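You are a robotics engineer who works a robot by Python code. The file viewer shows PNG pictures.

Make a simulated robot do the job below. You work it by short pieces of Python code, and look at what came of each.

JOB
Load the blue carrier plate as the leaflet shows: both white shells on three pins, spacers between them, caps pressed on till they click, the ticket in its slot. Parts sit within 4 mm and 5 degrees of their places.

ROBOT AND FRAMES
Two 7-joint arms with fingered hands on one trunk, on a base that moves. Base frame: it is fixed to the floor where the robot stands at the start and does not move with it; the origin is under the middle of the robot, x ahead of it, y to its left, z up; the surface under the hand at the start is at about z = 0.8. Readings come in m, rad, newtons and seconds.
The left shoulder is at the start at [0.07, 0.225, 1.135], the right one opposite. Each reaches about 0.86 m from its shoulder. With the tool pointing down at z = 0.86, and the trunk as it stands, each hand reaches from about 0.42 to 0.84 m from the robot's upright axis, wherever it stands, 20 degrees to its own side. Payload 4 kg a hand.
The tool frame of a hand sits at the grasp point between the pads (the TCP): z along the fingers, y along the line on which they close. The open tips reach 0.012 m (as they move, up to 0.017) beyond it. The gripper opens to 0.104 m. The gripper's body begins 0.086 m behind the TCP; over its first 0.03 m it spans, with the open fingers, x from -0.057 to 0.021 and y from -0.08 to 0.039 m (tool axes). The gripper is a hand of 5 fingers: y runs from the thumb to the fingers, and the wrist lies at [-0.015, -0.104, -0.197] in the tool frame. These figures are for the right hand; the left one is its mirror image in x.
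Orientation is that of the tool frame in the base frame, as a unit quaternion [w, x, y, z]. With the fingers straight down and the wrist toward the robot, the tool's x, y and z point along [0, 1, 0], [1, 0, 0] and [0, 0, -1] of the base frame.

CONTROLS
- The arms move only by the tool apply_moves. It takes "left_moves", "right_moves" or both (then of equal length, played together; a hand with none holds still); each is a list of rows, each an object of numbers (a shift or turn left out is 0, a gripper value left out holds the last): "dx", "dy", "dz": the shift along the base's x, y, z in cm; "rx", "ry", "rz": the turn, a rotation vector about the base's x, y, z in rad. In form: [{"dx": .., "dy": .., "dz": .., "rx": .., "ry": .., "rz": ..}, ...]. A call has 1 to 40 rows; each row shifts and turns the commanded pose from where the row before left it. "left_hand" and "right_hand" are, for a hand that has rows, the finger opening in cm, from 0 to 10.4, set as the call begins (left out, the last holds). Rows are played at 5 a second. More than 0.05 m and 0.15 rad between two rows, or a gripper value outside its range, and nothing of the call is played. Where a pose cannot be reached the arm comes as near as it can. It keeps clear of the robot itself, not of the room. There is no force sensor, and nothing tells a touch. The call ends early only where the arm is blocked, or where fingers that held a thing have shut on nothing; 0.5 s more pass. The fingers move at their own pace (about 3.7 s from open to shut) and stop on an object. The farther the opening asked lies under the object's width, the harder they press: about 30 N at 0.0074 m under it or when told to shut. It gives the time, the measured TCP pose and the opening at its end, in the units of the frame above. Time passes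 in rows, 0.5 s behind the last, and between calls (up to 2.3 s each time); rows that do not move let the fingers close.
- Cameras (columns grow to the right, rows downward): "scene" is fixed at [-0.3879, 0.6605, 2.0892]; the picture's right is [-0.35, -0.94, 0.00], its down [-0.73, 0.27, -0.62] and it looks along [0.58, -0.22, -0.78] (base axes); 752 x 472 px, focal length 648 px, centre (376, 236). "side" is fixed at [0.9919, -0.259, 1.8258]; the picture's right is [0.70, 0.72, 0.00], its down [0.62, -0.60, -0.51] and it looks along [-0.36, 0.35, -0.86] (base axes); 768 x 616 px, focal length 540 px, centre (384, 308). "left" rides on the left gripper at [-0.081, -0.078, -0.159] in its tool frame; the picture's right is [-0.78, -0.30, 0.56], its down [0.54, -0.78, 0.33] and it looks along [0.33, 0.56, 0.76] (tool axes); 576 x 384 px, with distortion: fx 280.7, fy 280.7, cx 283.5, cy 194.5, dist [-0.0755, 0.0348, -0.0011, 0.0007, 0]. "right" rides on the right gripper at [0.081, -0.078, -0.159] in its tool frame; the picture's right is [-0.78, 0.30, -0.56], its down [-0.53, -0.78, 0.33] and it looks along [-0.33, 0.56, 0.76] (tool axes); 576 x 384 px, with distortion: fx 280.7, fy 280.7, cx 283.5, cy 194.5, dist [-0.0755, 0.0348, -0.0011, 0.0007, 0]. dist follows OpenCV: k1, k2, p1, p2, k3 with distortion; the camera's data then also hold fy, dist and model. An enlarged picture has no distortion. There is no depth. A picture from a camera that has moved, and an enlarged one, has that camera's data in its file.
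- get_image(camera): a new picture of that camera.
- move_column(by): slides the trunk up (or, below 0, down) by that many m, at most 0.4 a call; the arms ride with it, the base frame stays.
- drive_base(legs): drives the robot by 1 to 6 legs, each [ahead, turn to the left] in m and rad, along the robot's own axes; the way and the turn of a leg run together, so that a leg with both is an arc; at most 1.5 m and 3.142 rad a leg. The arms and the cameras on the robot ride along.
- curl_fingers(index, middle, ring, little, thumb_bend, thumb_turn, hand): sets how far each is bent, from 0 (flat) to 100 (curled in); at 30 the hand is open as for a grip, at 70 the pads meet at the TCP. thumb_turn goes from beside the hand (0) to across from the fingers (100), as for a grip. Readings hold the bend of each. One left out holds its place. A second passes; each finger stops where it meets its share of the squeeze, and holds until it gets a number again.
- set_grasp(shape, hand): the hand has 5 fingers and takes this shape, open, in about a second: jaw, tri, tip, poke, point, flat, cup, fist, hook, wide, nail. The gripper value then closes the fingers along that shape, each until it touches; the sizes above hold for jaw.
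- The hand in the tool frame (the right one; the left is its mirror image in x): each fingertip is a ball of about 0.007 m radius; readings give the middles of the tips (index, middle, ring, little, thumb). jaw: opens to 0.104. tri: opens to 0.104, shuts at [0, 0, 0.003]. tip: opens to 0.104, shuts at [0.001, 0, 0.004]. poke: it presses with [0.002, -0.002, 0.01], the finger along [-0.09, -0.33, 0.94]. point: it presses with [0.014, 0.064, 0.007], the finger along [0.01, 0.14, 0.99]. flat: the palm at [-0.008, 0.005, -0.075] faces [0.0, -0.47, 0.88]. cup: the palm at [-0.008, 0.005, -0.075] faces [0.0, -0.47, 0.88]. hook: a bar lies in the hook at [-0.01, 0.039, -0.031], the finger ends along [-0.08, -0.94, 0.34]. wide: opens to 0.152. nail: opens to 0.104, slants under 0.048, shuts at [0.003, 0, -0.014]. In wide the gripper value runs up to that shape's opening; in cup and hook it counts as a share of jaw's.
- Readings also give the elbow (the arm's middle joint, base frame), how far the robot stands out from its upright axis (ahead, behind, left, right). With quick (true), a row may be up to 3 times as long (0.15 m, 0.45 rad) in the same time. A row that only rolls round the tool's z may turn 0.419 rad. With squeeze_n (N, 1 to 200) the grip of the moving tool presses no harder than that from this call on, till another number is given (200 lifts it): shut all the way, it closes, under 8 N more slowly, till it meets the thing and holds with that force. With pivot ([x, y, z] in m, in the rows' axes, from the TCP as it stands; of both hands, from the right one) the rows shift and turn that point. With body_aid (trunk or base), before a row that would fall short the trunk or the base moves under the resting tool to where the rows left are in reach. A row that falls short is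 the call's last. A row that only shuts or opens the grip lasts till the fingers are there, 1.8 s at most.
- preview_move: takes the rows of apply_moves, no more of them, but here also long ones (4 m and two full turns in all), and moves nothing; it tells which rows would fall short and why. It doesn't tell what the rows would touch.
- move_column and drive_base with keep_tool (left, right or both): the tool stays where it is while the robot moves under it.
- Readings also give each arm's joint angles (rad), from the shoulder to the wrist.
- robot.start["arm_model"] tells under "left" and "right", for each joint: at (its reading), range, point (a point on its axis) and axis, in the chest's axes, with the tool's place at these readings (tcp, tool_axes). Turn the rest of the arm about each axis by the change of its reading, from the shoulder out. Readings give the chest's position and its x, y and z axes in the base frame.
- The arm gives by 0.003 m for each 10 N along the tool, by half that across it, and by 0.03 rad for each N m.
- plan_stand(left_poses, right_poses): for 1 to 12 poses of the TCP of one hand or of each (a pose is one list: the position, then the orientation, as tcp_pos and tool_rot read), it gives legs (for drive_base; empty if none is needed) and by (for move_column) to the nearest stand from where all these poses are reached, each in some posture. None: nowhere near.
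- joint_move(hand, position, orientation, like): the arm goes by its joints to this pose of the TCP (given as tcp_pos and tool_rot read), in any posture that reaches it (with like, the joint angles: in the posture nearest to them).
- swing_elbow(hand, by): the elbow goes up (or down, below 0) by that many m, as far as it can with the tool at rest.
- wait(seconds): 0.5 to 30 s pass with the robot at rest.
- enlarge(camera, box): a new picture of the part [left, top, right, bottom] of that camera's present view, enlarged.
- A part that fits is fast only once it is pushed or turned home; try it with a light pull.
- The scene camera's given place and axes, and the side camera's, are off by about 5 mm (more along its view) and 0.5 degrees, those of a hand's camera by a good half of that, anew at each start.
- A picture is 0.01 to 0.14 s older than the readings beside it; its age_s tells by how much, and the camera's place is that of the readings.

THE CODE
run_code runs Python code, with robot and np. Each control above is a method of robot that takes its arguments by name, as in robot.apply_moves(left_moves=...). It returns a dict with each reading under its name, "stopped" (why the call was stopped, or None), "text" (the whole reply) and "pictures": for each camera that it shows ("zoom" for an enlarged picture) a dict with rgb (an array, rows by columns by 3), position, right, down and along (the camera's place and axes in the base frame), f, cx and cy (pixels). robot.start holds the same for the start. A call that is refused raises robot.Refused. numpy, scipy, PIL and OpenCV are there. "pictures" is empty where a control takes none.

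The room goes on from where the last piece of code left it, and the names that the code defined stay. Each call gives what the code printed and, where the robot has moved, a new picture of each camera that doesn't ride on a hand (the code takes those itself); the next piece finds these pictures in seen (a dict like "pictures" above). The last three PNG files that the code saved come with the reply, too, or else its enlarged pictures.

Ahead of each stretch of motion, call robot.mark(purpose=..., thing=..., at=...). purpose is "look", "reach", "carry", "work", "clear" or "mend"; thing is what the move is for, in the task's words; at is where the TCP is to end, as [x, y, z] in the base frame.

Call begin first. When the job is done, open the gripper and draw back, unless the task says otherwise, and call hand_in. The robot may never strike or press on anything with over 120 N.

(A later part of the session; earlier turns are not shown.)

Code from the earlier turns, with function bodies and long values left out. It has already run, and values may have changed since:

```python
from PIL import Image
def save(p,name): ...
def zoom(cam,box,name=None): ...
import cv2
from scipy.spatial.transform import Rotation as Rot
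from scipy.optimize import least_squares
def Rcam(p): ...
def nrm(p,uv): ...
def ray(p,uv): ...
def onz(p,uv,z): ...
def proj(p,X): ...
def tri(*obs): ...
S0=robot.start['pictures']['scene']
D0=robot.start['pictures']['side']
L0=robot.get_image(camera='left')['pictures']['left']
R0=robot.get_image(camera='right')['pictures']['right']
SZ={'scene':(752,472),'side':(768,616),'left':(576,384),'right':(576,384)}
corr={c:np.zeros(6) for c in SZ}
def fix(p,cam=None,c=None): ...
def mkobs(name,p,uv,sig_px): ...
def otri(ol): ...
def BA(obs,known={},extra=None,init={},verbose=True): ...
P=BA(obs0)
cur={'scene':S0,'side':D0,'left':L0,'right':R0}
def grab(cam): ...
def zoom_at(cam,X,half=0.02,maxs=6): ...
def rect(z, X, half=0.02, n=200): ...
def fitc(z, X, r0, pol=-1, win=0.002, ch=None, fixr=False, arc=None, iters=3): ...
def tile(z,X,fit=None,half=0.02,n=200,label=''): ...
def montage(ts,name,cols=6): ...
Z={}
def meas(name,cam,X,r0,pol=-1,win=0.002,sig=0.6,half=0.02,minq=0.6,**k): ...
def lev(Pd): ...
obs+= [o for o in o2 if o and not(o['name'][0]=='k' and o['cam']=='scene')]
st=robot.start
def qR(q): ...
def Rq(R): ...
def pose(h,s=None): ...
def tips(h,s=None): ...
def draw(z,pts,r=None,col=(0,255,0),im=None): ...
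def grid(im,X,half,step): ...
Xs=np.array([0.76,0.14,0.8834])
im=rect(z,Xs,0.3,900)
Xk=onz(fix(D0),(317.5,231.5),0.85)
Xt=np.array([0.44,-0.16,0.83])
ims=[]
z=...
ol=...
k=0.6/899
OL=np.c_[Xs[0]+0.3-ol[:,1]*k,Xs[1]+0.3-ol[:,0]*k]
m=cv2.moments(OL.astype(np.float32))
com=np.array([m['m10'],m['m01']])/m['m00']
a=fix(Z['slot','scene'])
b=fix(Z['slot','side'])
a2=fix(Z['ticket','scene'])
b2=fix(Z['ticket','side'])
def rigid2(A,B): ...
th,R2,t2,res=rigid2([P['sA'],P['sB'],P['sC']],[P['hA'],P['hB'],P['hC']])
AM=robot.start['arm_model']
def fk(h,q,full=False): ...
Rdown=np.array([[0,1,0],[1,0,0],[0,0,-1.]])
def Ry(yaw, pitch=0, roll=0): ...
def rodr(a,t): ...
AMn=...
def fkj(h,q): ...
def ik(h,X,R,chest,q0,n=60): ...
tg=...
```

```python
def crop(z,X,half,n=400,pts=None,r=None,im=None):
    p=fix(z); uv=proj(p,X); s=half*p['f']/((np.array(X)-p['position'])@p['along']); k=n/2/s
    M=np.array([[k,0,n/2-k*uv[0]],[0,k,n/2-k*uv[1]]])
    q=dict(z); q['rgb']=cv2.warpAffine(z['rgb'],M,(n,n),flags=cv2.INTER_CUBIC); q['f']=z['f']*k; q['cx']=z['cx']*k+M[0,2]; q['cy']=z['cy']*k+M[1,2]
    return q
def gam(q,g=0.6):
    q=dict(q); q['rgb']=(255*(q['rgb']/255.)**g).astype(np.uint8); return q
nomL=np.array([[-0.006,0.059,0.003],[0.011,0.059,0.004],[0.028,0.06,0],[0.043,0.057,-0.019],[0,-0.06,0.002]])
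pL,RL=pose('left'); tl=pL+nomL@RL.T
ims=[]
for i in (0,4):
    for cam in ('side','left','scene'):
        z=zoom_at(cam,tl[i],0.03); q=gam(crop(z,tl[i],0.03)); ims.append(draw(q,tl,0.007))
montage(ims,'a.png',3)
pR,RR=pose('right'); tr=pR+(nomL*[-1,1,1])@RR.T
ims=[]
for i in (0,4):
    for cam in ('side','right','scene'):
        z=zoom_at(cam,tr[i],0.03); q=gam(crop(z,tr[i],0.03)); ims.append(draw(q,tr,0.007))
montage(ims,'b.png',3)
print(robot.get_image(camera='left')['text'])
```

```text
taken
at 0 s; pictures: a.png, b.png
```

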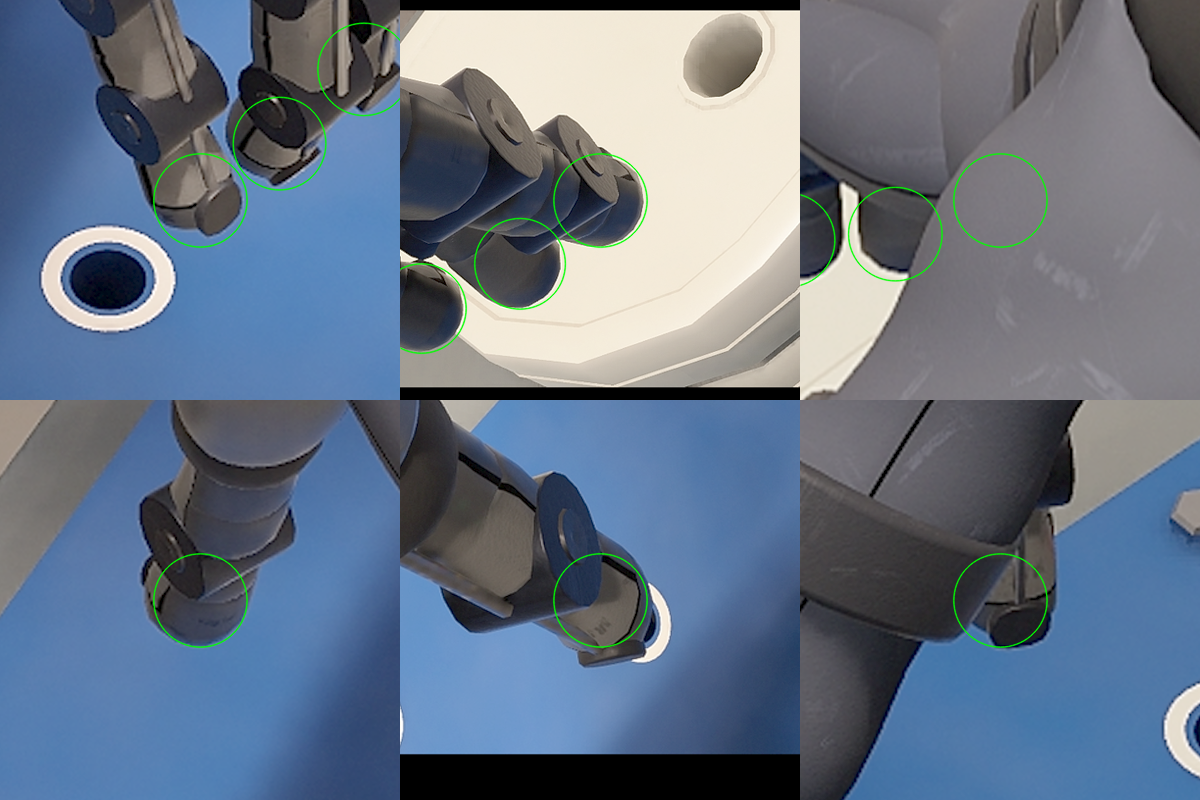

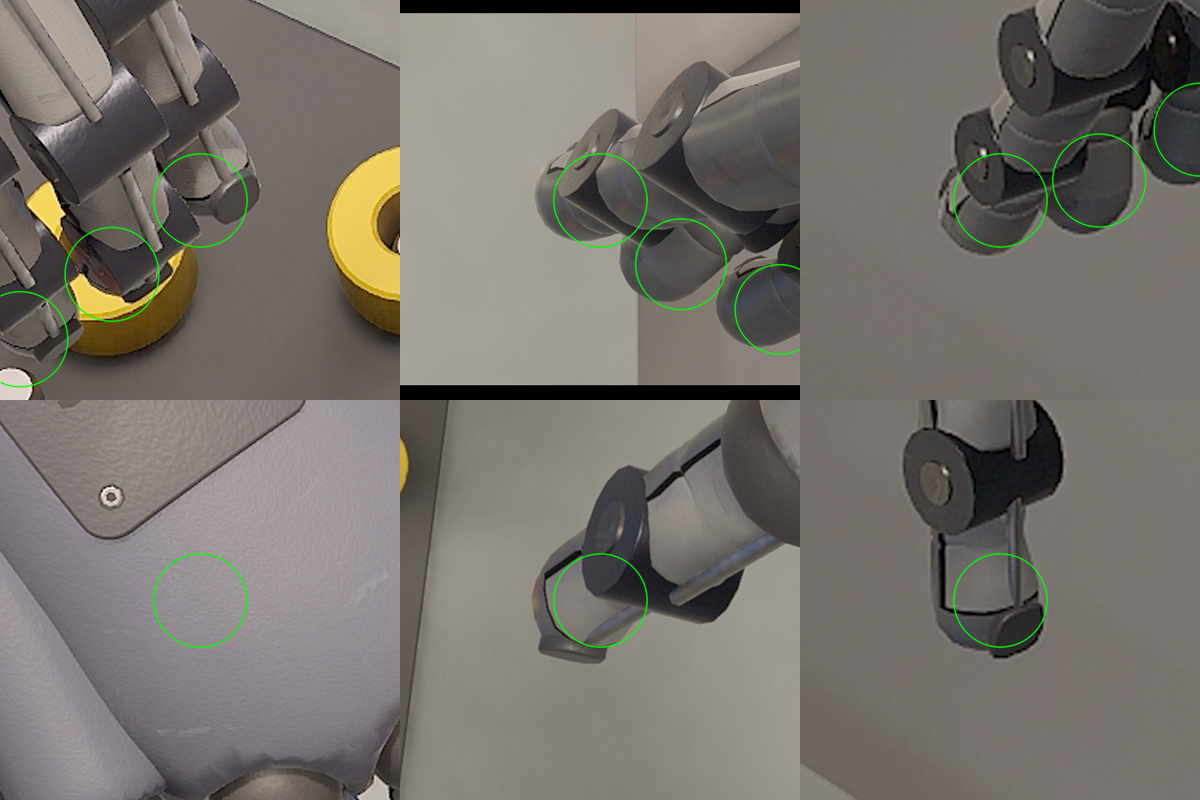

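```python
stops={}   # id -> (hand,pos,R) as read
def newstop(h,s=None):
    k=f'{h[0]}{len(stops)}'; p,R=pose(h,s); stops[k]=(h,p,R); return k
sid={'left':newstop('left'),'right':newstop('right')}
dst={k:np.zeros(6) for k in stops}
for o in obs: o['stop']=sid.get(o['cam'])
tobs=[]
for h,tt,nm,lst in(('left',tl,nomL,[(0,'side',0,(196,190)),(0,'left',0,(197,201)),(0,'left',1,(114,260)),(4,'side',4,(197,193)),(4,'left',4,(200,205)),(4,'scene',4,(207,200))]),
                 ('right',tr,nomL*[-1,1,1],[(0,'side',0,(215,180)),(0,'right',0,(181,194)),(0,'right',1,(267,256)),(4,'right',4,(183,198)),(0,'scene',0,(187,207)),(0,'scene',1,(284,185)),(4,'scene',4,(189,200))])):
    for i,cam,j,uv in lst:
        q=crop(zoom_at(cam,tt[i],0.03),tt[i],0.03); o=mkobs('tool',q,uv,5); o['stop']=sid.get(cam); o['tstop']=sid[h]; o['T']=nm[j]; tobs.append(o)
def BA2(obs,tobs,verbose=True):
    cams=list(SZ); names=sorted({o['name'] for o in obs}); al=obs+tobs
    sk=sorted({o['stop'] for o in al if o['stop']}|{o['tstop'] for o in tobs}); ns_=len(sk)
    x0=np.r_[np.concatenate([corr[c] for c in cams]),np.concatenate([dst.get(k,np.zeros(6)) for k in sk]),np.ravel([P[n] for n in names])]
    ci=np.array([cams.index(o['cam']) for o in al]); pi=np.array([names.index(o['name']) for o in obs]); si=np.array([sk.index(o['stop']) if o['stop'] else ns_ for o in al]); ti=np.array([sk.index(o['tstop']) for o in tobs])
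    Rs=np.array([o['R'] for o in al]); ps=np.array([o['pos'] for o in al]); nn=np.array([o['n'] for o in al]); sg=np.array([o['sig'] for o in al])
    tp=np.array([stops[k][1] for k in sk]+[np.zeros(3)]); Tw=np.array([stops[o['tstop']][2]@o['T'] for o in tobs])
    pr=np.array([[.007]*3+[.004,.004,.008]]*2+[[.004]*3+[.0025,.0025,.005]]*2+[[.002]*3+[.0007]*3]*ns_).ravel(); n0=24+6*ns_
    def rp(x):
        C=x[:24].reshape(4,6); Dd=np.r_[x[24:n0].reshape(-1,6),np.zeros((1,6))]; X=x[n0:].reshape(-1,3)
        dR=Rot.from_rotvec(C[:,:3]).as_matrix(); sR=Rot.from_rotvec(Dd[:,:3]).as_matrix()
        W=np.r_[X[pi],tp[ti]+Dd[ti,3:]+np.einsum('nij,nj->ni',sR[ti],Tw)]
        W=np.einsum('nji,nj->ni',sR[si],W-tp[si]-Dd[si,3:])+tp[si]
        l=np.einsum('nji,nj->ni',Rs,W-ps)-C[ci,3:]; l=np.einsum('nji,nj->ni',dR[ci],l)
        return l[:,:2]/l[:,2:]-nn,l[:,2]
    def f(x): return np.r_[(rp(x)[0]/sg[:,None]).ravel(),x[:n0]/pr,lev(dict(zip(names,x[n0:].reshape(-1,3))))]
    s=least_squares(f,x0,loss='soft_l1',f_scale=2.0,x_scale=0.001); sd=np.sqrt(np.diag(np.linalg.inv(s.jac.T@s.jac)))
    for i,c in enumerate(cams): corr[c]=s.x[6*i:6*i+6].copy()
    for i,k in enumerate(sk): dst[k]=s.x[24+6*i:30+6*i].copy()
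    P.update(zip(names,s.x[n0:].reshape(-1,3).copy())); e,d=rp(s.x); em=np.linalg.norm(e,axis=1)*d*1000
    if verbose:
        for i,c in enumerate(cams): print(c,corr[c]*1000,sd[6*i:6*i+6]*1000)
        for k in sk: print(k,np.round(dst[k]*1000,1))
        for n in ['hA','hB','hC','p1','p2','p3']: print(n,P[n],sd[n0+3*names.index(n):][:3]*1000)
        print('worst',[(al[i]['name'],al[i]['cam'],al[i]['stop'],round(em[i],2)) for i in np.argsort(-em)[:8]])
def fix(p,cam=None,c=None):
    cam=cam or p['cam']; c=corr[cam] if c is None else c
    R=Rcam(p); q=dict(p); pos=np.array(p['position'])+R@c[3:]; R2=R@Rot.from_rotvec(c[:3]).as_matrix()
    k=p.get('stop')
    if k and k in dst:
        d=dst[k]; S=Rot.from_rotvec(d[:3]).as_matrix(); t=stops[k][1]; pos=S@(pos-t)+t+d[3:]; R2=S@R2
    q['position']=pos; q['right'],q['down'],q['along']=R2.T; return q
L0['stop']=sid['left'];R0['stop']=sid['right']
def zoom(cam,box,name=None):
    z=robot.enlarge(camera=cam,box=box)['pictures']['zoom']; z['cam']=cam; z['stop']=sid.get(cam)
    if name: save(z,name)
    return z
def grab(cam):
    p=robot.get_image(camera=cam)['pictures'][cam]; p['cam']=cam; p['stop']=sid.get(cam); cur[cam]=p; return p
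def mkobs(name,p,uv,sig_px):
    return dict(name=name,cam=p['cam'],stop=p.get('stop'),pos=np.array(p['position'],float),R=Rcam(p),n=nrm(p,uv)[0],sig=sig_px/p['f'])
BA2(obs,tobs)
print('room corner',onz(fix(R0),(305,145),0))
# ---- motion helpers
cmd={h:[pose(h)[0]+dst[sid[h]][3:],Rdown.copy()] for h in('left','right')}
def curve(pts,rad=0.04):
    pts=[np.array(p,float) for p in pts]; out=[pts[0]]
    for i in range(1,len(pts)-1):
        a,b,c=pts[i-1:i+2]; la=np.linalg.norm(a-b); lc=np.linalg.norm(c-b); r=rad[i-1] if hasattr(rad,'__len__') else rad
        ra=min(r,la*(0.5 if i>1 else 0.95)); rc=min(r,lc*(0.5 if i<len(pts)-2 else 0.95))
        A=b+(a-b)/la*ra; C=b+(c-b)/lc*rc
        for t in np.linspace(0,1,12): out.append((1-t)**2*A+2*t*(1-t)*b+t*t*C)
    out.append(pts[-1]); out=np.array(out); s=np.r_[0,np.cumsum(np.linalg.norm(np.diff(out,axis=0),axis=1))]
    return out,s
def plan(h,wps,R=None,v=0.04,a=0.012,rad=0.04,turn=(0,1),n=None):
    p0,R0_=cmd[h]; R=R0_ if R is None else R; C,s=curve([p0]+list(wps),rad); L=s[-1]
    rv=Rot.from_matrix(R@R0_.T).as_rotvec(); N=n or 1
    while True:
        i=np.arange(N); w=np.minimum(np.minimum((i+0.7)*a,(N-i-0.3)*a),v); u=np.r_[0,np.cumsum(w)/w.sum()]
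        g=np.clip((u-turn[0])/(turn[1]-turn[0]),0,1); g=0.5*g+0.5*(3*g*g-2*g**3)
        if n or (w.sum()>=L and np.diff(g).max()*np.linalg.norm(rv)<0.14): break
        N+=1
    X=np.array([np.interp(u*L,s,C[:,k]) for k in range(3)]).T
    rows=[dict(zip(('dx','dy','dz','rx','ry','rz'),map(float,np.r_[d*100,rv*dg]))) for d,dg in zip(np.diff(X,axis=0),np.diff(g))]
    return rows,(X[-1],R)
def upd(r,hands=('left',)):
    global st
    st=r
    for h in hands: sid[h]=newstop(h)
    h=hands[0]; p,R=pose(h)
    print('t',r['time'],'stopped',r['stopped'],'pos',p,'read-cmd mm',np.round((p-cmd[h][0])*1000,1),'mrad',np.round(Rot.from_matrix(R@cmd[h][1].T).as_rotvec()*1000,1),'w',r[h+'_gripper_width'],'chest',r['chest position'])
    if r['stopped']: print(r['text'])
def go(wps,R=None,hand=None,squeeze=None,pad=0,preview=False,**k):
    rows,end=plan('left',wps,R,**k); rows+=[{'dx':0}]*pad
    if preview: print(len(rows),robot.preview_move(left_moves=rows)['text'][:600]); return
    kw={}
    if hand is not None: kw['left_hand']=hand
    if squeeze is not None: kw['squeeze_n']=squeeze
    r=robot.apply_moves(left_moves=rows,**kw); cmd['left']=list(end); upd(r); return r
def grip(w,n=1,squeeze=None):
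    kw={} if squeeze is None else {'squeeze_n':squeeze}
    r=robot.apply_moves(left_moves=[{'dx':0}]*n,left_hand=w,**kw); upd(r); print(r['left_bend'],r['left_fingertips']); return r
def mark(purpose,thing,at): robot.mark(purpose=purpose,thing=thing,at=[round(float(x),4) for x in at])
rl,_=plan('left',[P['p1']+[0,0,0.06],P['p1']+[0,0,0.03]],Ry(-20))
rr,_=plan('right',[[0.45,-0.42,1.14]],n=len(rl))
print(len(rl),robot.preview_move(left_moves=rl,right_moves=rr)['text'])
```

```text
scene [ 3.079   5.3614  7.6877  1.2259 -1.7137 -9.1225] [1.4025 1.5328 1.5269 2.468  2.1058 3.7062]
side [ 0.4979  3.6674 -1.4523  0.6763 -0.1943 -4.9433] [1.3447 1.6307 1.6784 1.637  1.4124 2.3073]
left [2.0544 3.922  0.5276 0.7556 0.1497 8.296 ] [2.4458 2.3854 2.1097 0.6082 0.6575 0.6365]
right [-1.712  -3.3401  1.736   2.4001  1.4746 -1.2109] [2.3036 2.2317 2.1843 0.6324 0.6308 0.7634]
l0 [-0.7 -0.3 -0.5 -0.  -0.5 -0. ]
r1 [ 1.   0.9  0.4 -0.   0.6 -0.1]
hA [0.3978 0.5478 0.8345] [1.1631 1.4135 1.0773]
hB [0.3337 0.4619 0.8345] [1.1075 1.2589 1.074 ]
hC [0.4561 0.1294 0.8345] [0.7508 0.6986 1.07  ]
p1 [ 0.5996 -0.0002  0.9629] [0.6556 0.6501 0.7891]
p2 [ 0.6227 -0.0661  0.9629] [0.701  0.7087 0.7913]
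p3 [ 0.6457 -0.1321  0.9629] [0.7647 0.8028 0.7945]
worst [('tool', 'left', 'l0', np.float64(0.87)), ('tool', 'scene', None, np.float64(0.74)), ('tool', 'side', None, np.float64(0.66)), ('tool', 'right', 'r1', np.float64(0.56)), ('tool', 'scene', None, np.float64(0.52)), ('tool', 'left', 'l0', np.float64(0.33)), ('tool', 'right', 'r1', np.float64(0.28)), ('tool', 'scene', None, np.float64(0.25))]
room corner [ 1.9065 -0.6263  0.    ]
10 every row is in reach
left fingertips at the last pose, as now bent (base frame): [[0.652, -0.026, 0.989], [0.659, -0.01, 0.988], [0.665, 0.005, 0.992], [0.668, 0.021, 1.011], [0.544, 0.02, 0.991]]
right fingertips at the last pose, as now bent (base frame): [[0.507, -0.414, 1.136], [0.508, -0.431, 1.135], [0.508, -0.448, 1.139], [0.506, -0.463, 1.158], [0.39, -0.42, 1.137]]
at 0 s; pictures: scene, side, 131_zoom.png, 132_zoom.png, 133_zoom.png
```

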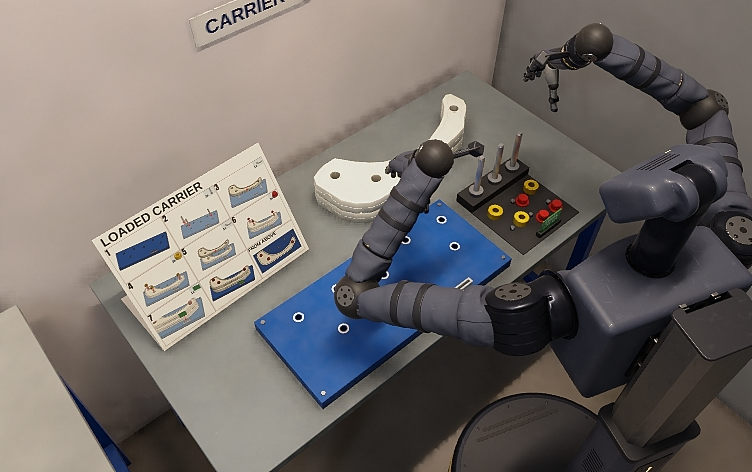

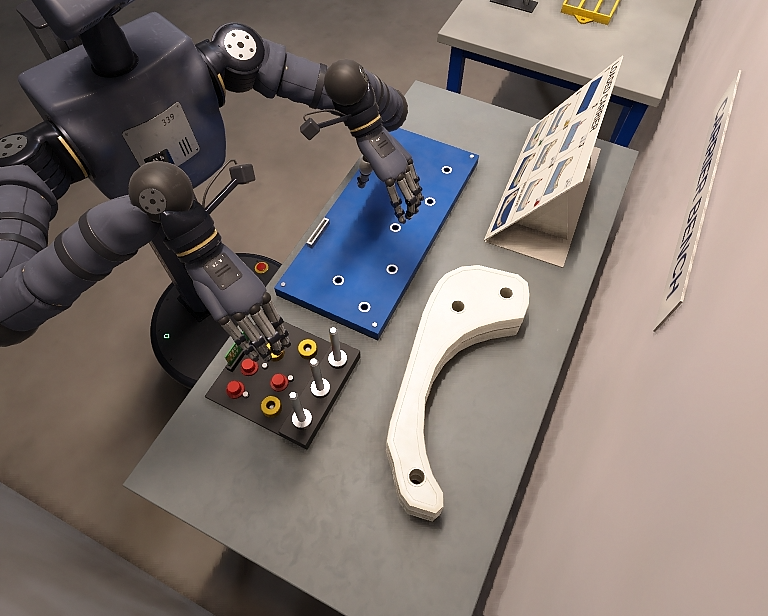

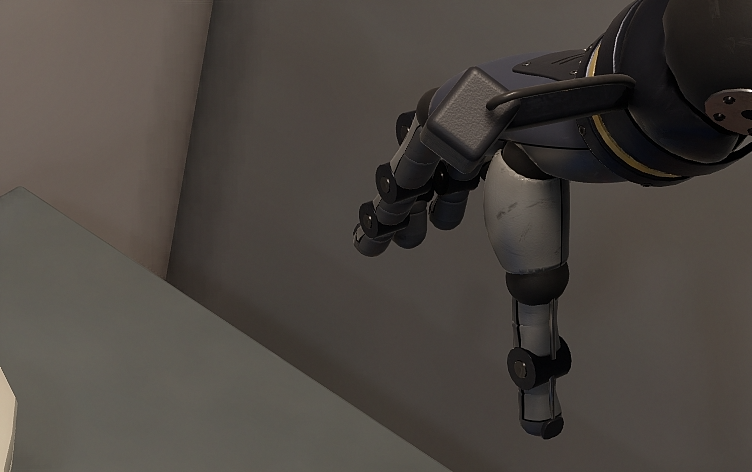

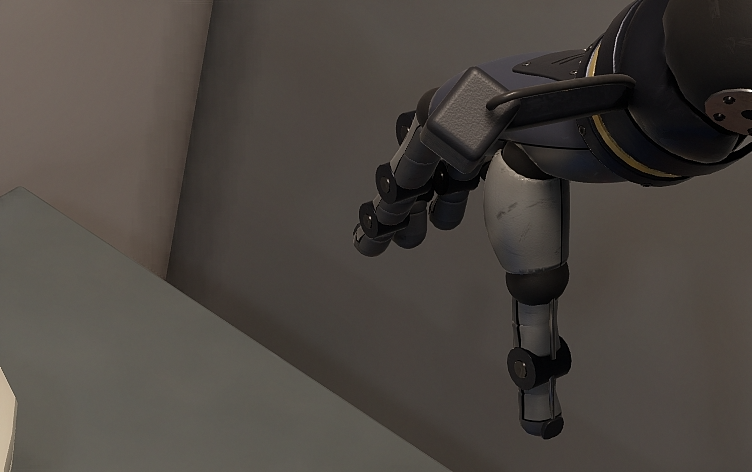

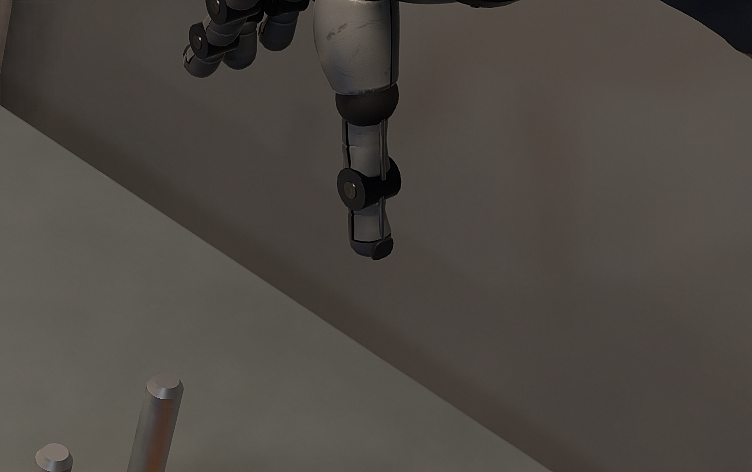

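```python
def b2(p,uv):
    o,d=ray(fix(p),uv); return o[:2],d[:2]/np.linalg.norm(d[:2])
o1,d1=b2(S0,(499,45)); o2_,d2=b2(R0,(440,62)); t=np.linalg.solve(np.c_[d1,-d2],o2_-o1); corner=o1+d1*t[0]
nT=np.array([np.cos(np.radians(19.3)),np.sin(np.radians(19.3))]); uT=np.array([-nT[1],nT[0]])
print('corner',corner,'u',corner@uT,'n',corner@nT)
for X in ([0.45,-0.42],[0.36,-0.37],[0.2,-0.52],[0.51,-0.48]): print(X,'to side wall',np.array(X)@uT-corner@uT)
print('leaflet',tri((fix(S0),(260,143)),(fix(D0),(586,182))),tri((fix(S0),(92,240)),(fix(D0),(622,56))),tri((fix(S0),(311,249)),(fix(D0),(485,240))),onz(fix(S0),(165,351),0.803))
```

```text
corner [ 1.0933 -0.3191] u -0.6625502329746872 n 0.9263980096280175
[0.45, -0.42] to side wall 0.11742235658878042
[0.36, -0.37] to side wall 0.19435869951213203
[0.2, -0.52] to side wall 0.10567085960876321
[0.51, -0.48] to side wall 0.040963435930993275
leaflet (array([0.7407, 0.5203, 1.0661]), [0.0058, 0.0058]) (array([0.5762, 0.9067, 1.0673]), [0.0009, 0.0009]) (array([0.5974, 0.4617, 0.8086]), [0.0039, 0.0039]) [0.4395 0.8499 0.803 ]
at 0 s; pictures: none, as the robot has not moved
```

```python
G=np.array([0.0025,0.001,0])  # round part's axis in the tool frame (tri grip)
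Rp=Ry(-20); tgt=np.r_[(P['p1']-Rp@G)[:2],0.99]
mark('reach','first pin',np.r_[tgt[:2],0.925])
r=robot.move_column(by=0.17,keep_tool='left'); upd(r,('left','right'))
r=robot.set_grasp(shape='tri',hand='left'); upd(r)
go([tgt+[0,0,0.035],tgt],Rp,preview=True)
go([tgt+[0,0,0.035],tgt],Rp,hand=4.0)
print(st['text'])
p=grab('left'); save(p,'a.png')
```

```text
t 3.1 stopped None pos [0.4902 0.2329 1.0406] read-cmd mm [-0.3  0.6 -0.4] mrad [1.4 1.4 0. ] w 0.1039 chest [-0.0009, -0.0005, 1.3042]
t 4.0 stopped None pos [0.4904 0.2329 1.0411] read-cmd mm [-0.1  0.6  0.1] mrad [0. 0. 0.] w 0.1019 chest [-0.0008, -0.0004, 1.3041]
10 every row is in reach
left fingertips at the last pose, as now bent (base frame): [[0.649, -0.03, 0.986], [0.656, -0.014, 0.985], [0.599, 0.023, 1.042], [0.601, 0.034, 1.046], [0.541, 0.018, 0.987]]
t 6.5 stopped None pos [ 0.5987 -0.0016  0.9886] read-cmd mm [ 0.9  0.6 -1.4] mrad [ 4.9  3.4 -1.9] w 0.0407 chest [-0.0007, -0.0007, 1.3042]
time: 6.5
left_tcp_pos: [0.5987, -0.0016, 0.9886]
left_tool_rot: [-0.003, 0.82, 0.573, 0.0]
left_gripper_width: 0.0407
left_shape: tri
left_bend: [55.0, 55.0, 95.0, 96.0, 54.0, 100.0]
left_fingertips: [[-0.0091, 0.0275, 0.0037], [0.009, 0.0272, 0.0046], [0.0246, -0.0067, -0.0547], [0.0366, -0.0093, -0.0627], [0.0004, -0.0279, 0.0028]]
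left_joint angles: [0.834, 0.211, -0.897, 1.553, 0.442, -1.374, 0.562]
left_elbow: [0.3196, 0.2793, 1.0944]
right_tcp_pos: [0.587, -0.12, 1.3083]
right_tool_rot: [0.001, 0.708, 0.706, -0.001]
right_gripper_width: 0.1037
right_shape: jaw
right_bend: [30.0, 30.0, 30.0, 30.0, 30.0, 97.0]
right_fingertips: [[0.0048, 0.0583, 0.0029], [-0.011, 0.0592, 0.0038], [-0.0292, 0.0594, 0.0007], [-0.043, 0.0562, -0.0186], [-0.0006, -0.059, 0.0018]]
right_joint angles: [1.702, 0.531, -1.117, 1.635, -2.005, 1.756, -2.18]
right_elbow: [0.3596, -0.3735, 1.3532]
left joints allow a turn about the tool's z of: [1.92, -1.396]
trunk travel left (down, up): [-0.8, 0.14]
robot x, y, heading: [-0.0021, -0.0043, -0.0]
stands out: [0.663, 0.27, 0.354, 0.454]
chest position: [-0.0007, -0.0007, 1.3042]
chest axes: [[1.0, 0.0, -0.0002], [0.0, 1.0, 0.0001], [0.0002, -0.0001, 1.0]]
at 7 s; pictures: scene, side, a.png
```

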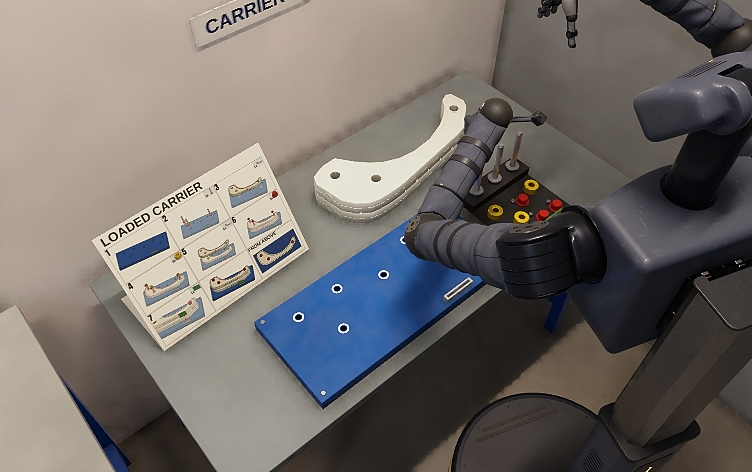

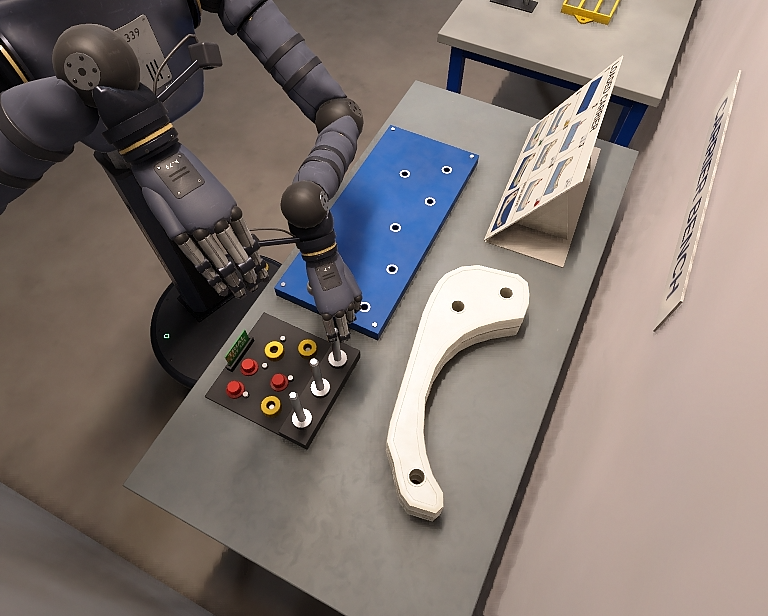

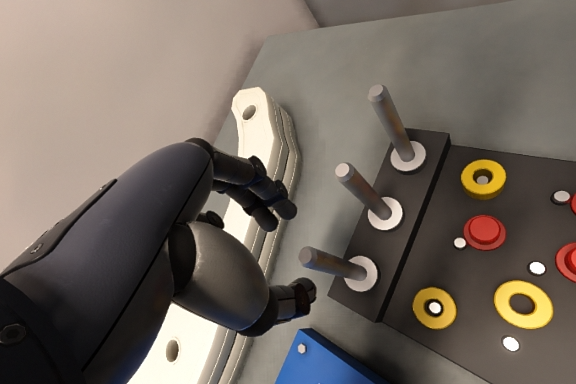

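```python
FE={'h':dict(r0=0.0124,ch=[1,0,0]),'p':dict(r0=0.0055),'s':dict(r0=0.0136,pol=1),'y':dict(r0=0.0188,half=0.03,ch=[1,1,-1]),'c':dict(r0=0.0114,half=0.03,ch=[1,0,0]),'k':dict(r0=0.0183,half=0.03),'t':dict(r0=0.005)}
def survey(cam,names,minq=0.75,win=0.003):
    global obs
    grab(cam); out=[]
    for n in names:
        k=dict(FE[n[0]]); r0=k.pop('r0'); o=meas(n,cam,P[n],r0,win=win,minq=minq,**k)
        if o and abs(o['r']-r0)<0.0003:
            obs=[x for x in obs if not(x['name']==n and x['cam']==cam and x['stop']==o['stop'])]; obs.append(o); out.append((n,np.round((o['c']-P[n])[:2]*1000,1).tolist()))
    print(cam,out)
T=[]
survey('left',['p1','p2','p3','k1','k2','k3','y1','y2','y3','c1','t1','t2','t3','t4','sB','sC'])
survey('side',['hB','y2','t1']); survey('scene',['h3','h4'])
montage(T,'a.png',7);T=[]
BA2(obs,tobs)
def true(h='left'):
    k=sid[h]; _,p,R=stops[k]; d=dst.get(k,np.zeros(6)); return p+d[3:],Rot.from_rotvec(d[:3]).as_matrix()@R
def rep():
    p,R=true(); print('true',p,'true-cmd mm',np.round((p-cmd['left'][0])*1000,1),'mrad',np.round(Rot.from_matrix(R@cmd['left'][1].T).as_rotvec()*1000,1))
rep()
Z['slot','scene']=zoom_at('scene',Xk,0.05); Z['ticket','side']=zoom_at('side',Xt,0.05)
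Xk[2]=P['hA'][2]+0.015
montage([grid(rect(Z['slot',c],Xk,0.05,600),Xk,0.05,0.01) for c in('scene','side')],'b.png',2)
save(Z['ticket','side'],'c.png')
```

```text
left [('p2', [-0.5, -0.1]), ('k1', [-0.5, -0.1]), ('k2', [-0.5, -0.1]), ('k3', [-0.5, -0.1]), ('y1', [-0.6, -0.1]), ('y2', [-0.6, -0.2]), ('y3', [-0.5, -0.1]), ('c1', [-0.5, -0.2]), ('t1', [-0.6, -0.2]), ('t2', [-0.6, -0.2]), ('t3', [-0.5, -0.2]), ('t4', [-0.6, -0.1]), ('sB', [-0.7, 0.1]), ('sC', [-0.6, -0.1])]
side [('hB', [-0.0, 0.0]), ('y2', [0.0, 0.0]), ('t1', [0.0, 0.0])]
scene [('h3', [0.0, 0.0]), ('h4', [-0.1, 0.0])]
scene [ 3.0421  5.5354  7.7291  1.0938 -1.721  -8.9095] [1.3097 1.4274 1.4729 2.3604 1.9985 3.553 ]
side [ 0.6375  3.5824 -1.2715  0.5867 -0.1647 -4.7348] [1.0934 1.4978 1.575  1.5152 1.1869 2.1544]
left [2.4014 4.1018 0.6855 0.6915 0.2274 8.3662] [1.8988 1.9166 1.7557 0.5073 0.5392 0.5862]
right [-1.887  -3.3386  1.765   2.3958  1.4504 -1.2497] [2.2527 2.1902 2.1545 0.6192 0.6238 0.7562]
l0 [-0.7 -0.  -0.3 -0.2 -0.6  0. ]
l5 [-0.1 -0.3 -0.3  0.3  0.1 -0. ]
r1 [ 1.   0.9  0.4 -0.1  0.5 -0.1]
hA [0.3976 0.5477 0.8346] [1.1119 1.3881 0.933 ]
hB [0.3335 0.4618 0.8346] [1.0546 1.2286 0.9334]
hC [0.456  0.1294 0.8346] [0.6563 0.6387 0.9265]
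p1 [ 0.5994 -0.0002  0.963 ] [0.5544 0.5337 0.6888]
p2 [ 0.6225 -0.0661  0.963 ] [0.5856 0.5615 0.6884]
p3 [ 0.6455 -0.1321  0.963 ] [0.6513 0.6466 0.6936]
worst [('tool', 'left', 'l0', np.float64(0.88)), ('tool', 'scene', None, np.float64(0.71)), ('tool', 'side', None, np.float64(0.65)), ('tool', 'right', 'r1', np.float64(0.57)), ('tool', 'scene', None, np.float64(0.52)), ('tool', 'right', 'r1', np.float64(0.3)), ('tool', 'left', 'l0', np.float64(0.27)), ('tool', 'scene', None, np.float64(0.27))]
true [ 0.599  -0.0015  0.9886] true-cmd mm [ 1.2  0.6 -1.4] mrad [ 4.8  3.2 -2.2]
at 7 s; pictures: a.png, b.png, c.png
```

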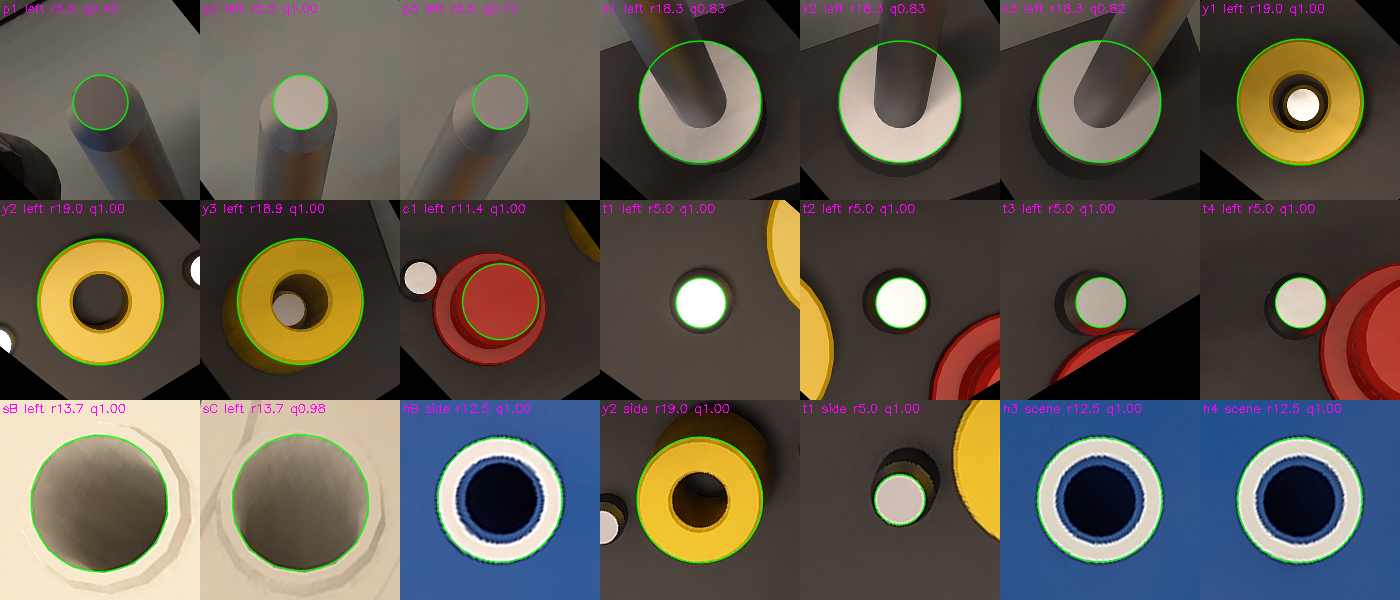

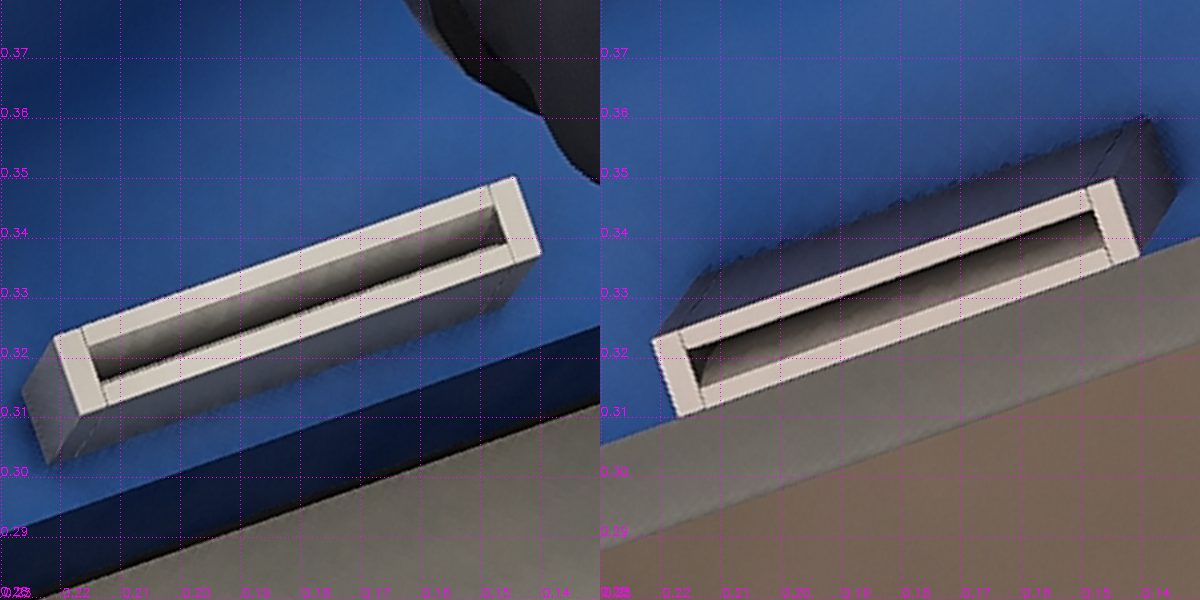

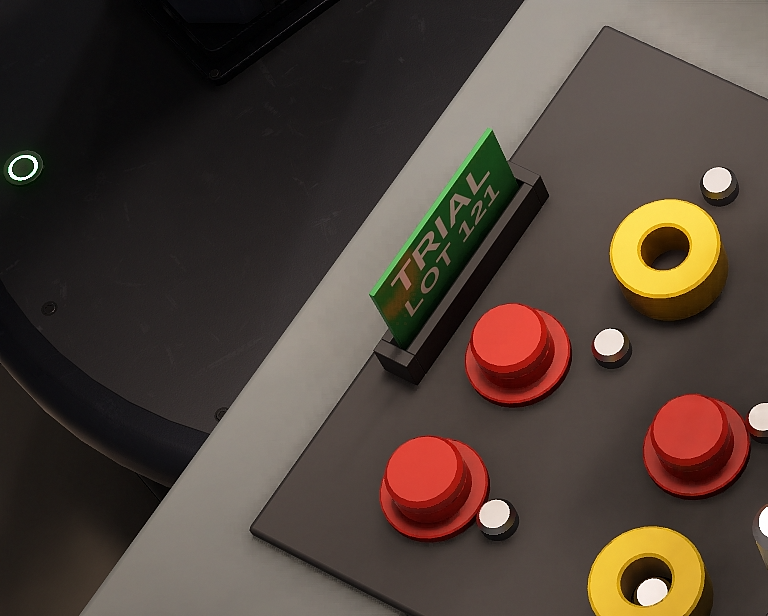

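```python
G=np.array([0,0.001,0])
def err():
    p,R=true(); return p-cmd['left'][0],R@cmd['left'][1].T
e,E=err(); tgt=np.r_[(P['p1']-Rp@G)[:2],0.927]
go([tgt-e],E.T@Rp,hand=2.8,v=0.025)
def resect(names,show=None,minq=0.75,win=0.003):
    # pose of the left hand from fixed features only
    global T
    T=[]; grab('left'); ol=[]
    for n in names:
        k=dict(FE[n[0]]); r0=k.pop('r0'); o=meas(n,'left',P[n],r0,win=win,minq=minq,**k)
        if o and abs(o['r']-r0)<0.0004: ol.append(o)
    k=sid['left']; t=stops[k][1]; c=corr['left']; dR=Rot.from_rotvec(c[:3]).as_matrix()
    def f(d):
        S=Rot.from_rotvec(d[:3]).as_matrix(); r=[d/np.array([.002]*3+[.0007]*3)]
        for o in ol:
            l=dR.T@(o['R'].T@(S.T@(P[o['name']]-t-d[3:])+t-o['pos'])-c[3:]); r.append((l[:2]/l[2]-o['n'])/0.0004)
        return np.concatenate(r)
    s=least_squares(f,np.zeros(6),x_scale=.001,loss='soft_l1',f_scale=2); dst[k]=s.x
    print('resect',[o['name'] for o in ol],np.round(s.x*1000,1),'maxres',np.abs(s.fun[6:]).max() if ol else None); rep()
    if show and T: montage(T,show,7)
    return ol
resect(['p2','p3','k1','k2','k3','y1','y2','y3','c1','t2','t4','sB','sC'])
def tool(X):
    p,R=true(); return (np.array(X)-p)@R
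print('pin in tool',tool(np.r_[P['p1'][:2],0.923]),st['left_fingertips'])
def view(X,half=0.05,cams=('left','side','scene'),name='a.png',pts=None,r=None,n=500,g=0.8):
    ims=[];V={}
    for cam in cams:
        if cam in('left','right'): grab(cam)
        z=zoom_at(cam,X,half)
        if z is None: continue
        q=crop(z,np.array(X,float),half,n); V[cam]=q; q=gam(q,g); ims.append(q['rgb'] if pts is None else draw(q,pts,r))
    montage(ims,name,len(ims)); return V
view(true()[0],0.06,pts=tips('left'),r=0.007);
```

```text
t 8.0 stopped None pos [ 0.5964 -0.0015  0.9278] read-cmd mm [-0.9 -1.  -0.6] mrad [ 2.7 -0.8 -4.1] w 0.0241 chest [-0.0008, -0.0005, 1.3045]
resect ['p2', 'k2', 'y1', 'y2', 'y3', 'c1', 't2', 't4', 'sC'] [0.8 0.3 1.5 0.  0.5 1.1] maxres 0.47602026872831105
true [ 0.5964 -0.001   0.9289] true-cmd mm [-0.9 -0.5  0.4] mrad [ 3.5 -0.5 -2.7]
pin in tool [0.0018 0.0026 0.0059] [[-0.0074, 0.02, 0.0048], [0.0092, 0.0211, 0.0038], [0.0257, -0.007, -0.0565], [0.0358, -0.0076, -0.0623], [0.0004, -0.0219, 0.0031]]
at 8 s; pictures: scene, side, a.png
```

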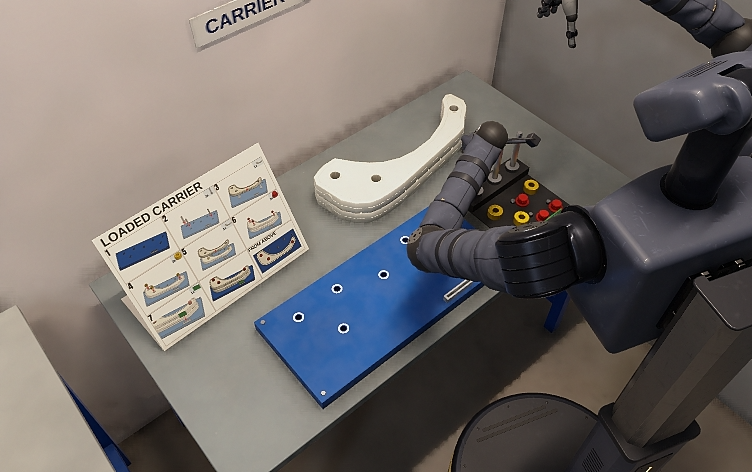

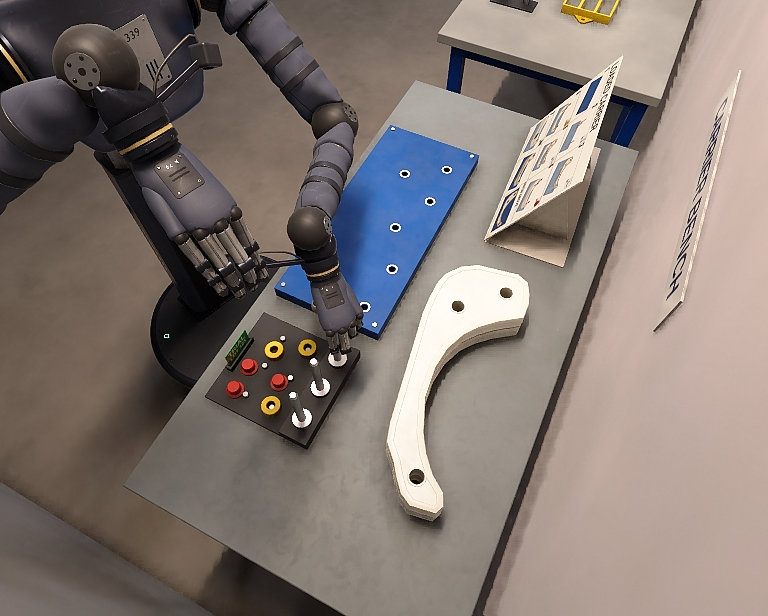

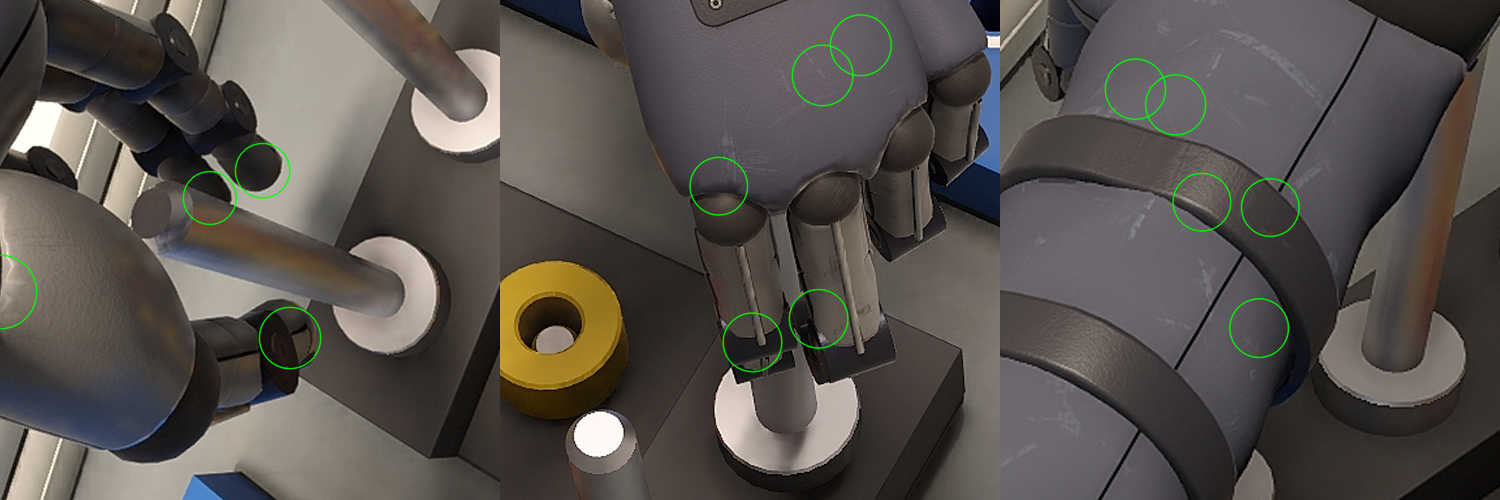

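```python
G=np.array([0.0004,0.001,0])
d=tool(np.r_[P['p1'][:2],0.923])-G; d[2]=0; d=true()[1]@d; d[2]=0
go([cmd['left'][0]+d*0.8],hand=0.0,squeeze=20,n=1,pad=4); print(st['left_bend'],st['left_fingertips'])
resect(['p2','p3','k2','k3','y1','y2','y3','c1','t2','t4','sB','sC'])
T=[]
for n,cam in(('k1','left'),('k1','side'),('k1','scene'),('p1','left')):
    k=dict(FE[n[0]]); r0=k.pop('r0'); k['pol']=0 if n=='p1' else -1; o=meas(n,cam,P[n],r0,win=0.002,minq=0.3,**k); print(n,cam,o and (o['c']-P[n])*1000)
montage(T,'b.png',4)
print('pin in tool',tool(np.r_[P['p1'][:2],0.923]))
view(true()[0],0.06,pts=tips('left'),r=0.007);
```

```text
t 9.5 stopped None pos [0.5989 0.     0.9277] read-cmd mm [ 0.  -0.1 -0.7] mrad [ 2.2 -3.6 -4.1] w 0.0083 chest [-0.0007, -0.0005, 1.3045]
[67.0, 66.0, 99.0, 100.0, 68.0, 100.0] [[-0.0088, 0.0115, 0.004], [0.0082, 0.012, 0.0043], [0.0245, -0.0063, -0.0613], [0.0361, -0.0072, -0.0669], [-0.0007, -0.0097, 0.0018]]
resect ['p2', 'k2', 'y1', 'y2', 'y3', 'c1', 't2', 't4', 'sC'] [ 0.5 -0.5 -1.2  0.8 -0.9  1.2] maxres 0.37643971525835873
true [ 0.5997 -0.0009  0.9289] true-cmd mm [ 0.8 -1.1  0.4] mrad [ 2.7 -4.  -5.4]
k1 left [0.1651 0.1732 0.    ]
k1 side [-0.1764 -0.0394  0.    ]
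k1 scene [0.8323 0.5119 0.    ]
p1 left [-1.4226 -1.7164  0.    ]
pin in tool [ 0.0006 -0.0006  0.0059]
at 9 s; pictures: scene, side, b.png, a.png
```

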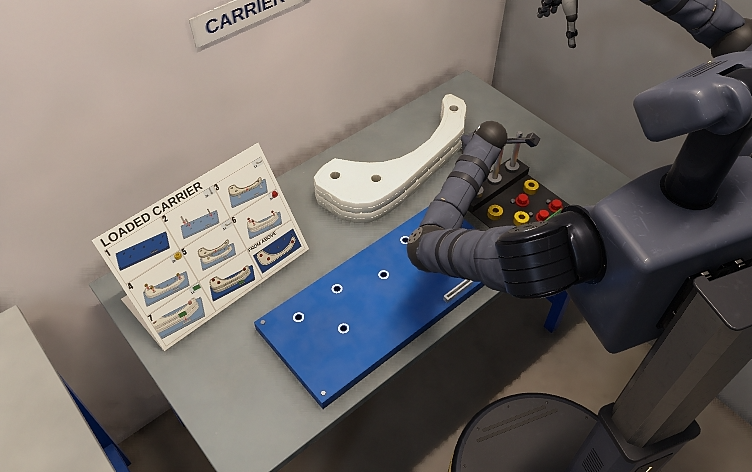

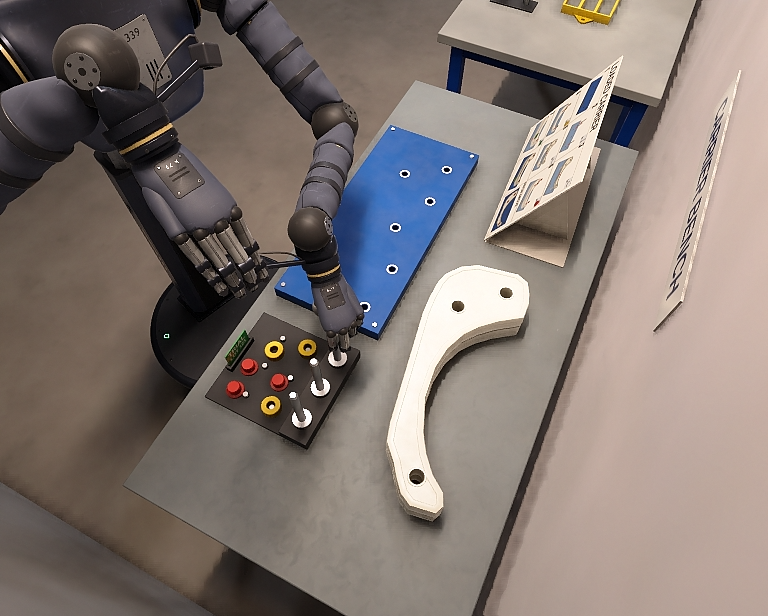

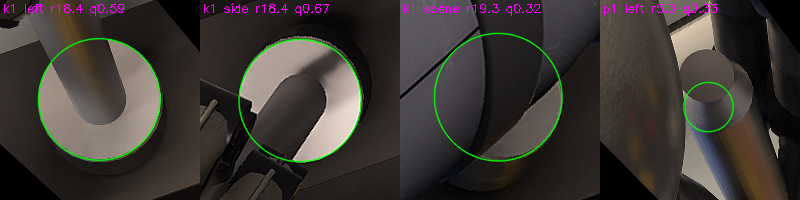

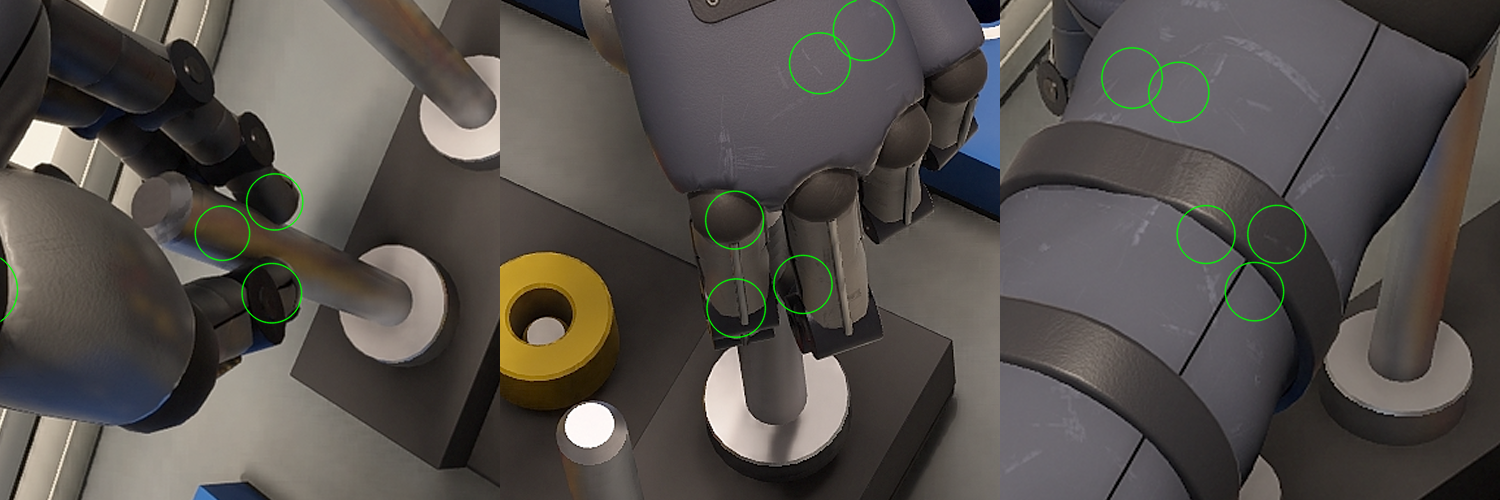

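```python
mark('carry','first pin',np.r_[P['hA'][:2],0.927])
c0=cmd['left'][0].copy(); ty=Rp[:,1]
wp=[c0+[0,0,0.085]-ty*0.003,np.r_[P['hA'][:2],1.01],np.r_[P['hA'][:2],0.975]]
Rn=Ry(-20,pitch=2.0)
go(wp,Rn,preview=True,turn=(0.12,0.9))
go(wp,Rn,turn=(0.12,0.9),a=0.008,rad=[0.04,0.03])
resect(['hA','hB','h3','h4','h5','hC','h7','sA','sB'])
V=view(true()[0]+[0,0,-0.05],0.085)
```

```text
20 every row is in reach
left fingertips at the last pose, as now bent (base frame): [[0.404, 0.535, 0.971], [0.411, 0.552, 0.971], [0.397, 0.574, 1.035], [0.4, 0.584, 1.041], [0.388, 0.55, 0.972]]
t 14.3 stopped None pos [0.3978 0.5476 0.9737] read-cmd mm [ 0.2 -0.1 -1.3] mrad [0.9 3.2 3.7] w 0.008 chest [-0.0007, -0.0003, 1.3037]
resect ['hB', 'h3', 'h4', 'h5', 'sA'] [-0.2 -0.7 -0.6  1.6 -0.3  0.9] maxres 0.7174970469024655
true [0.3994 0.5473 0.9746] true-cmd mm [ 1.7 -0.4 -0.4] mrad [0.7 2.5 3.1]
at 14 s; pictures: scene, side, a.png
```

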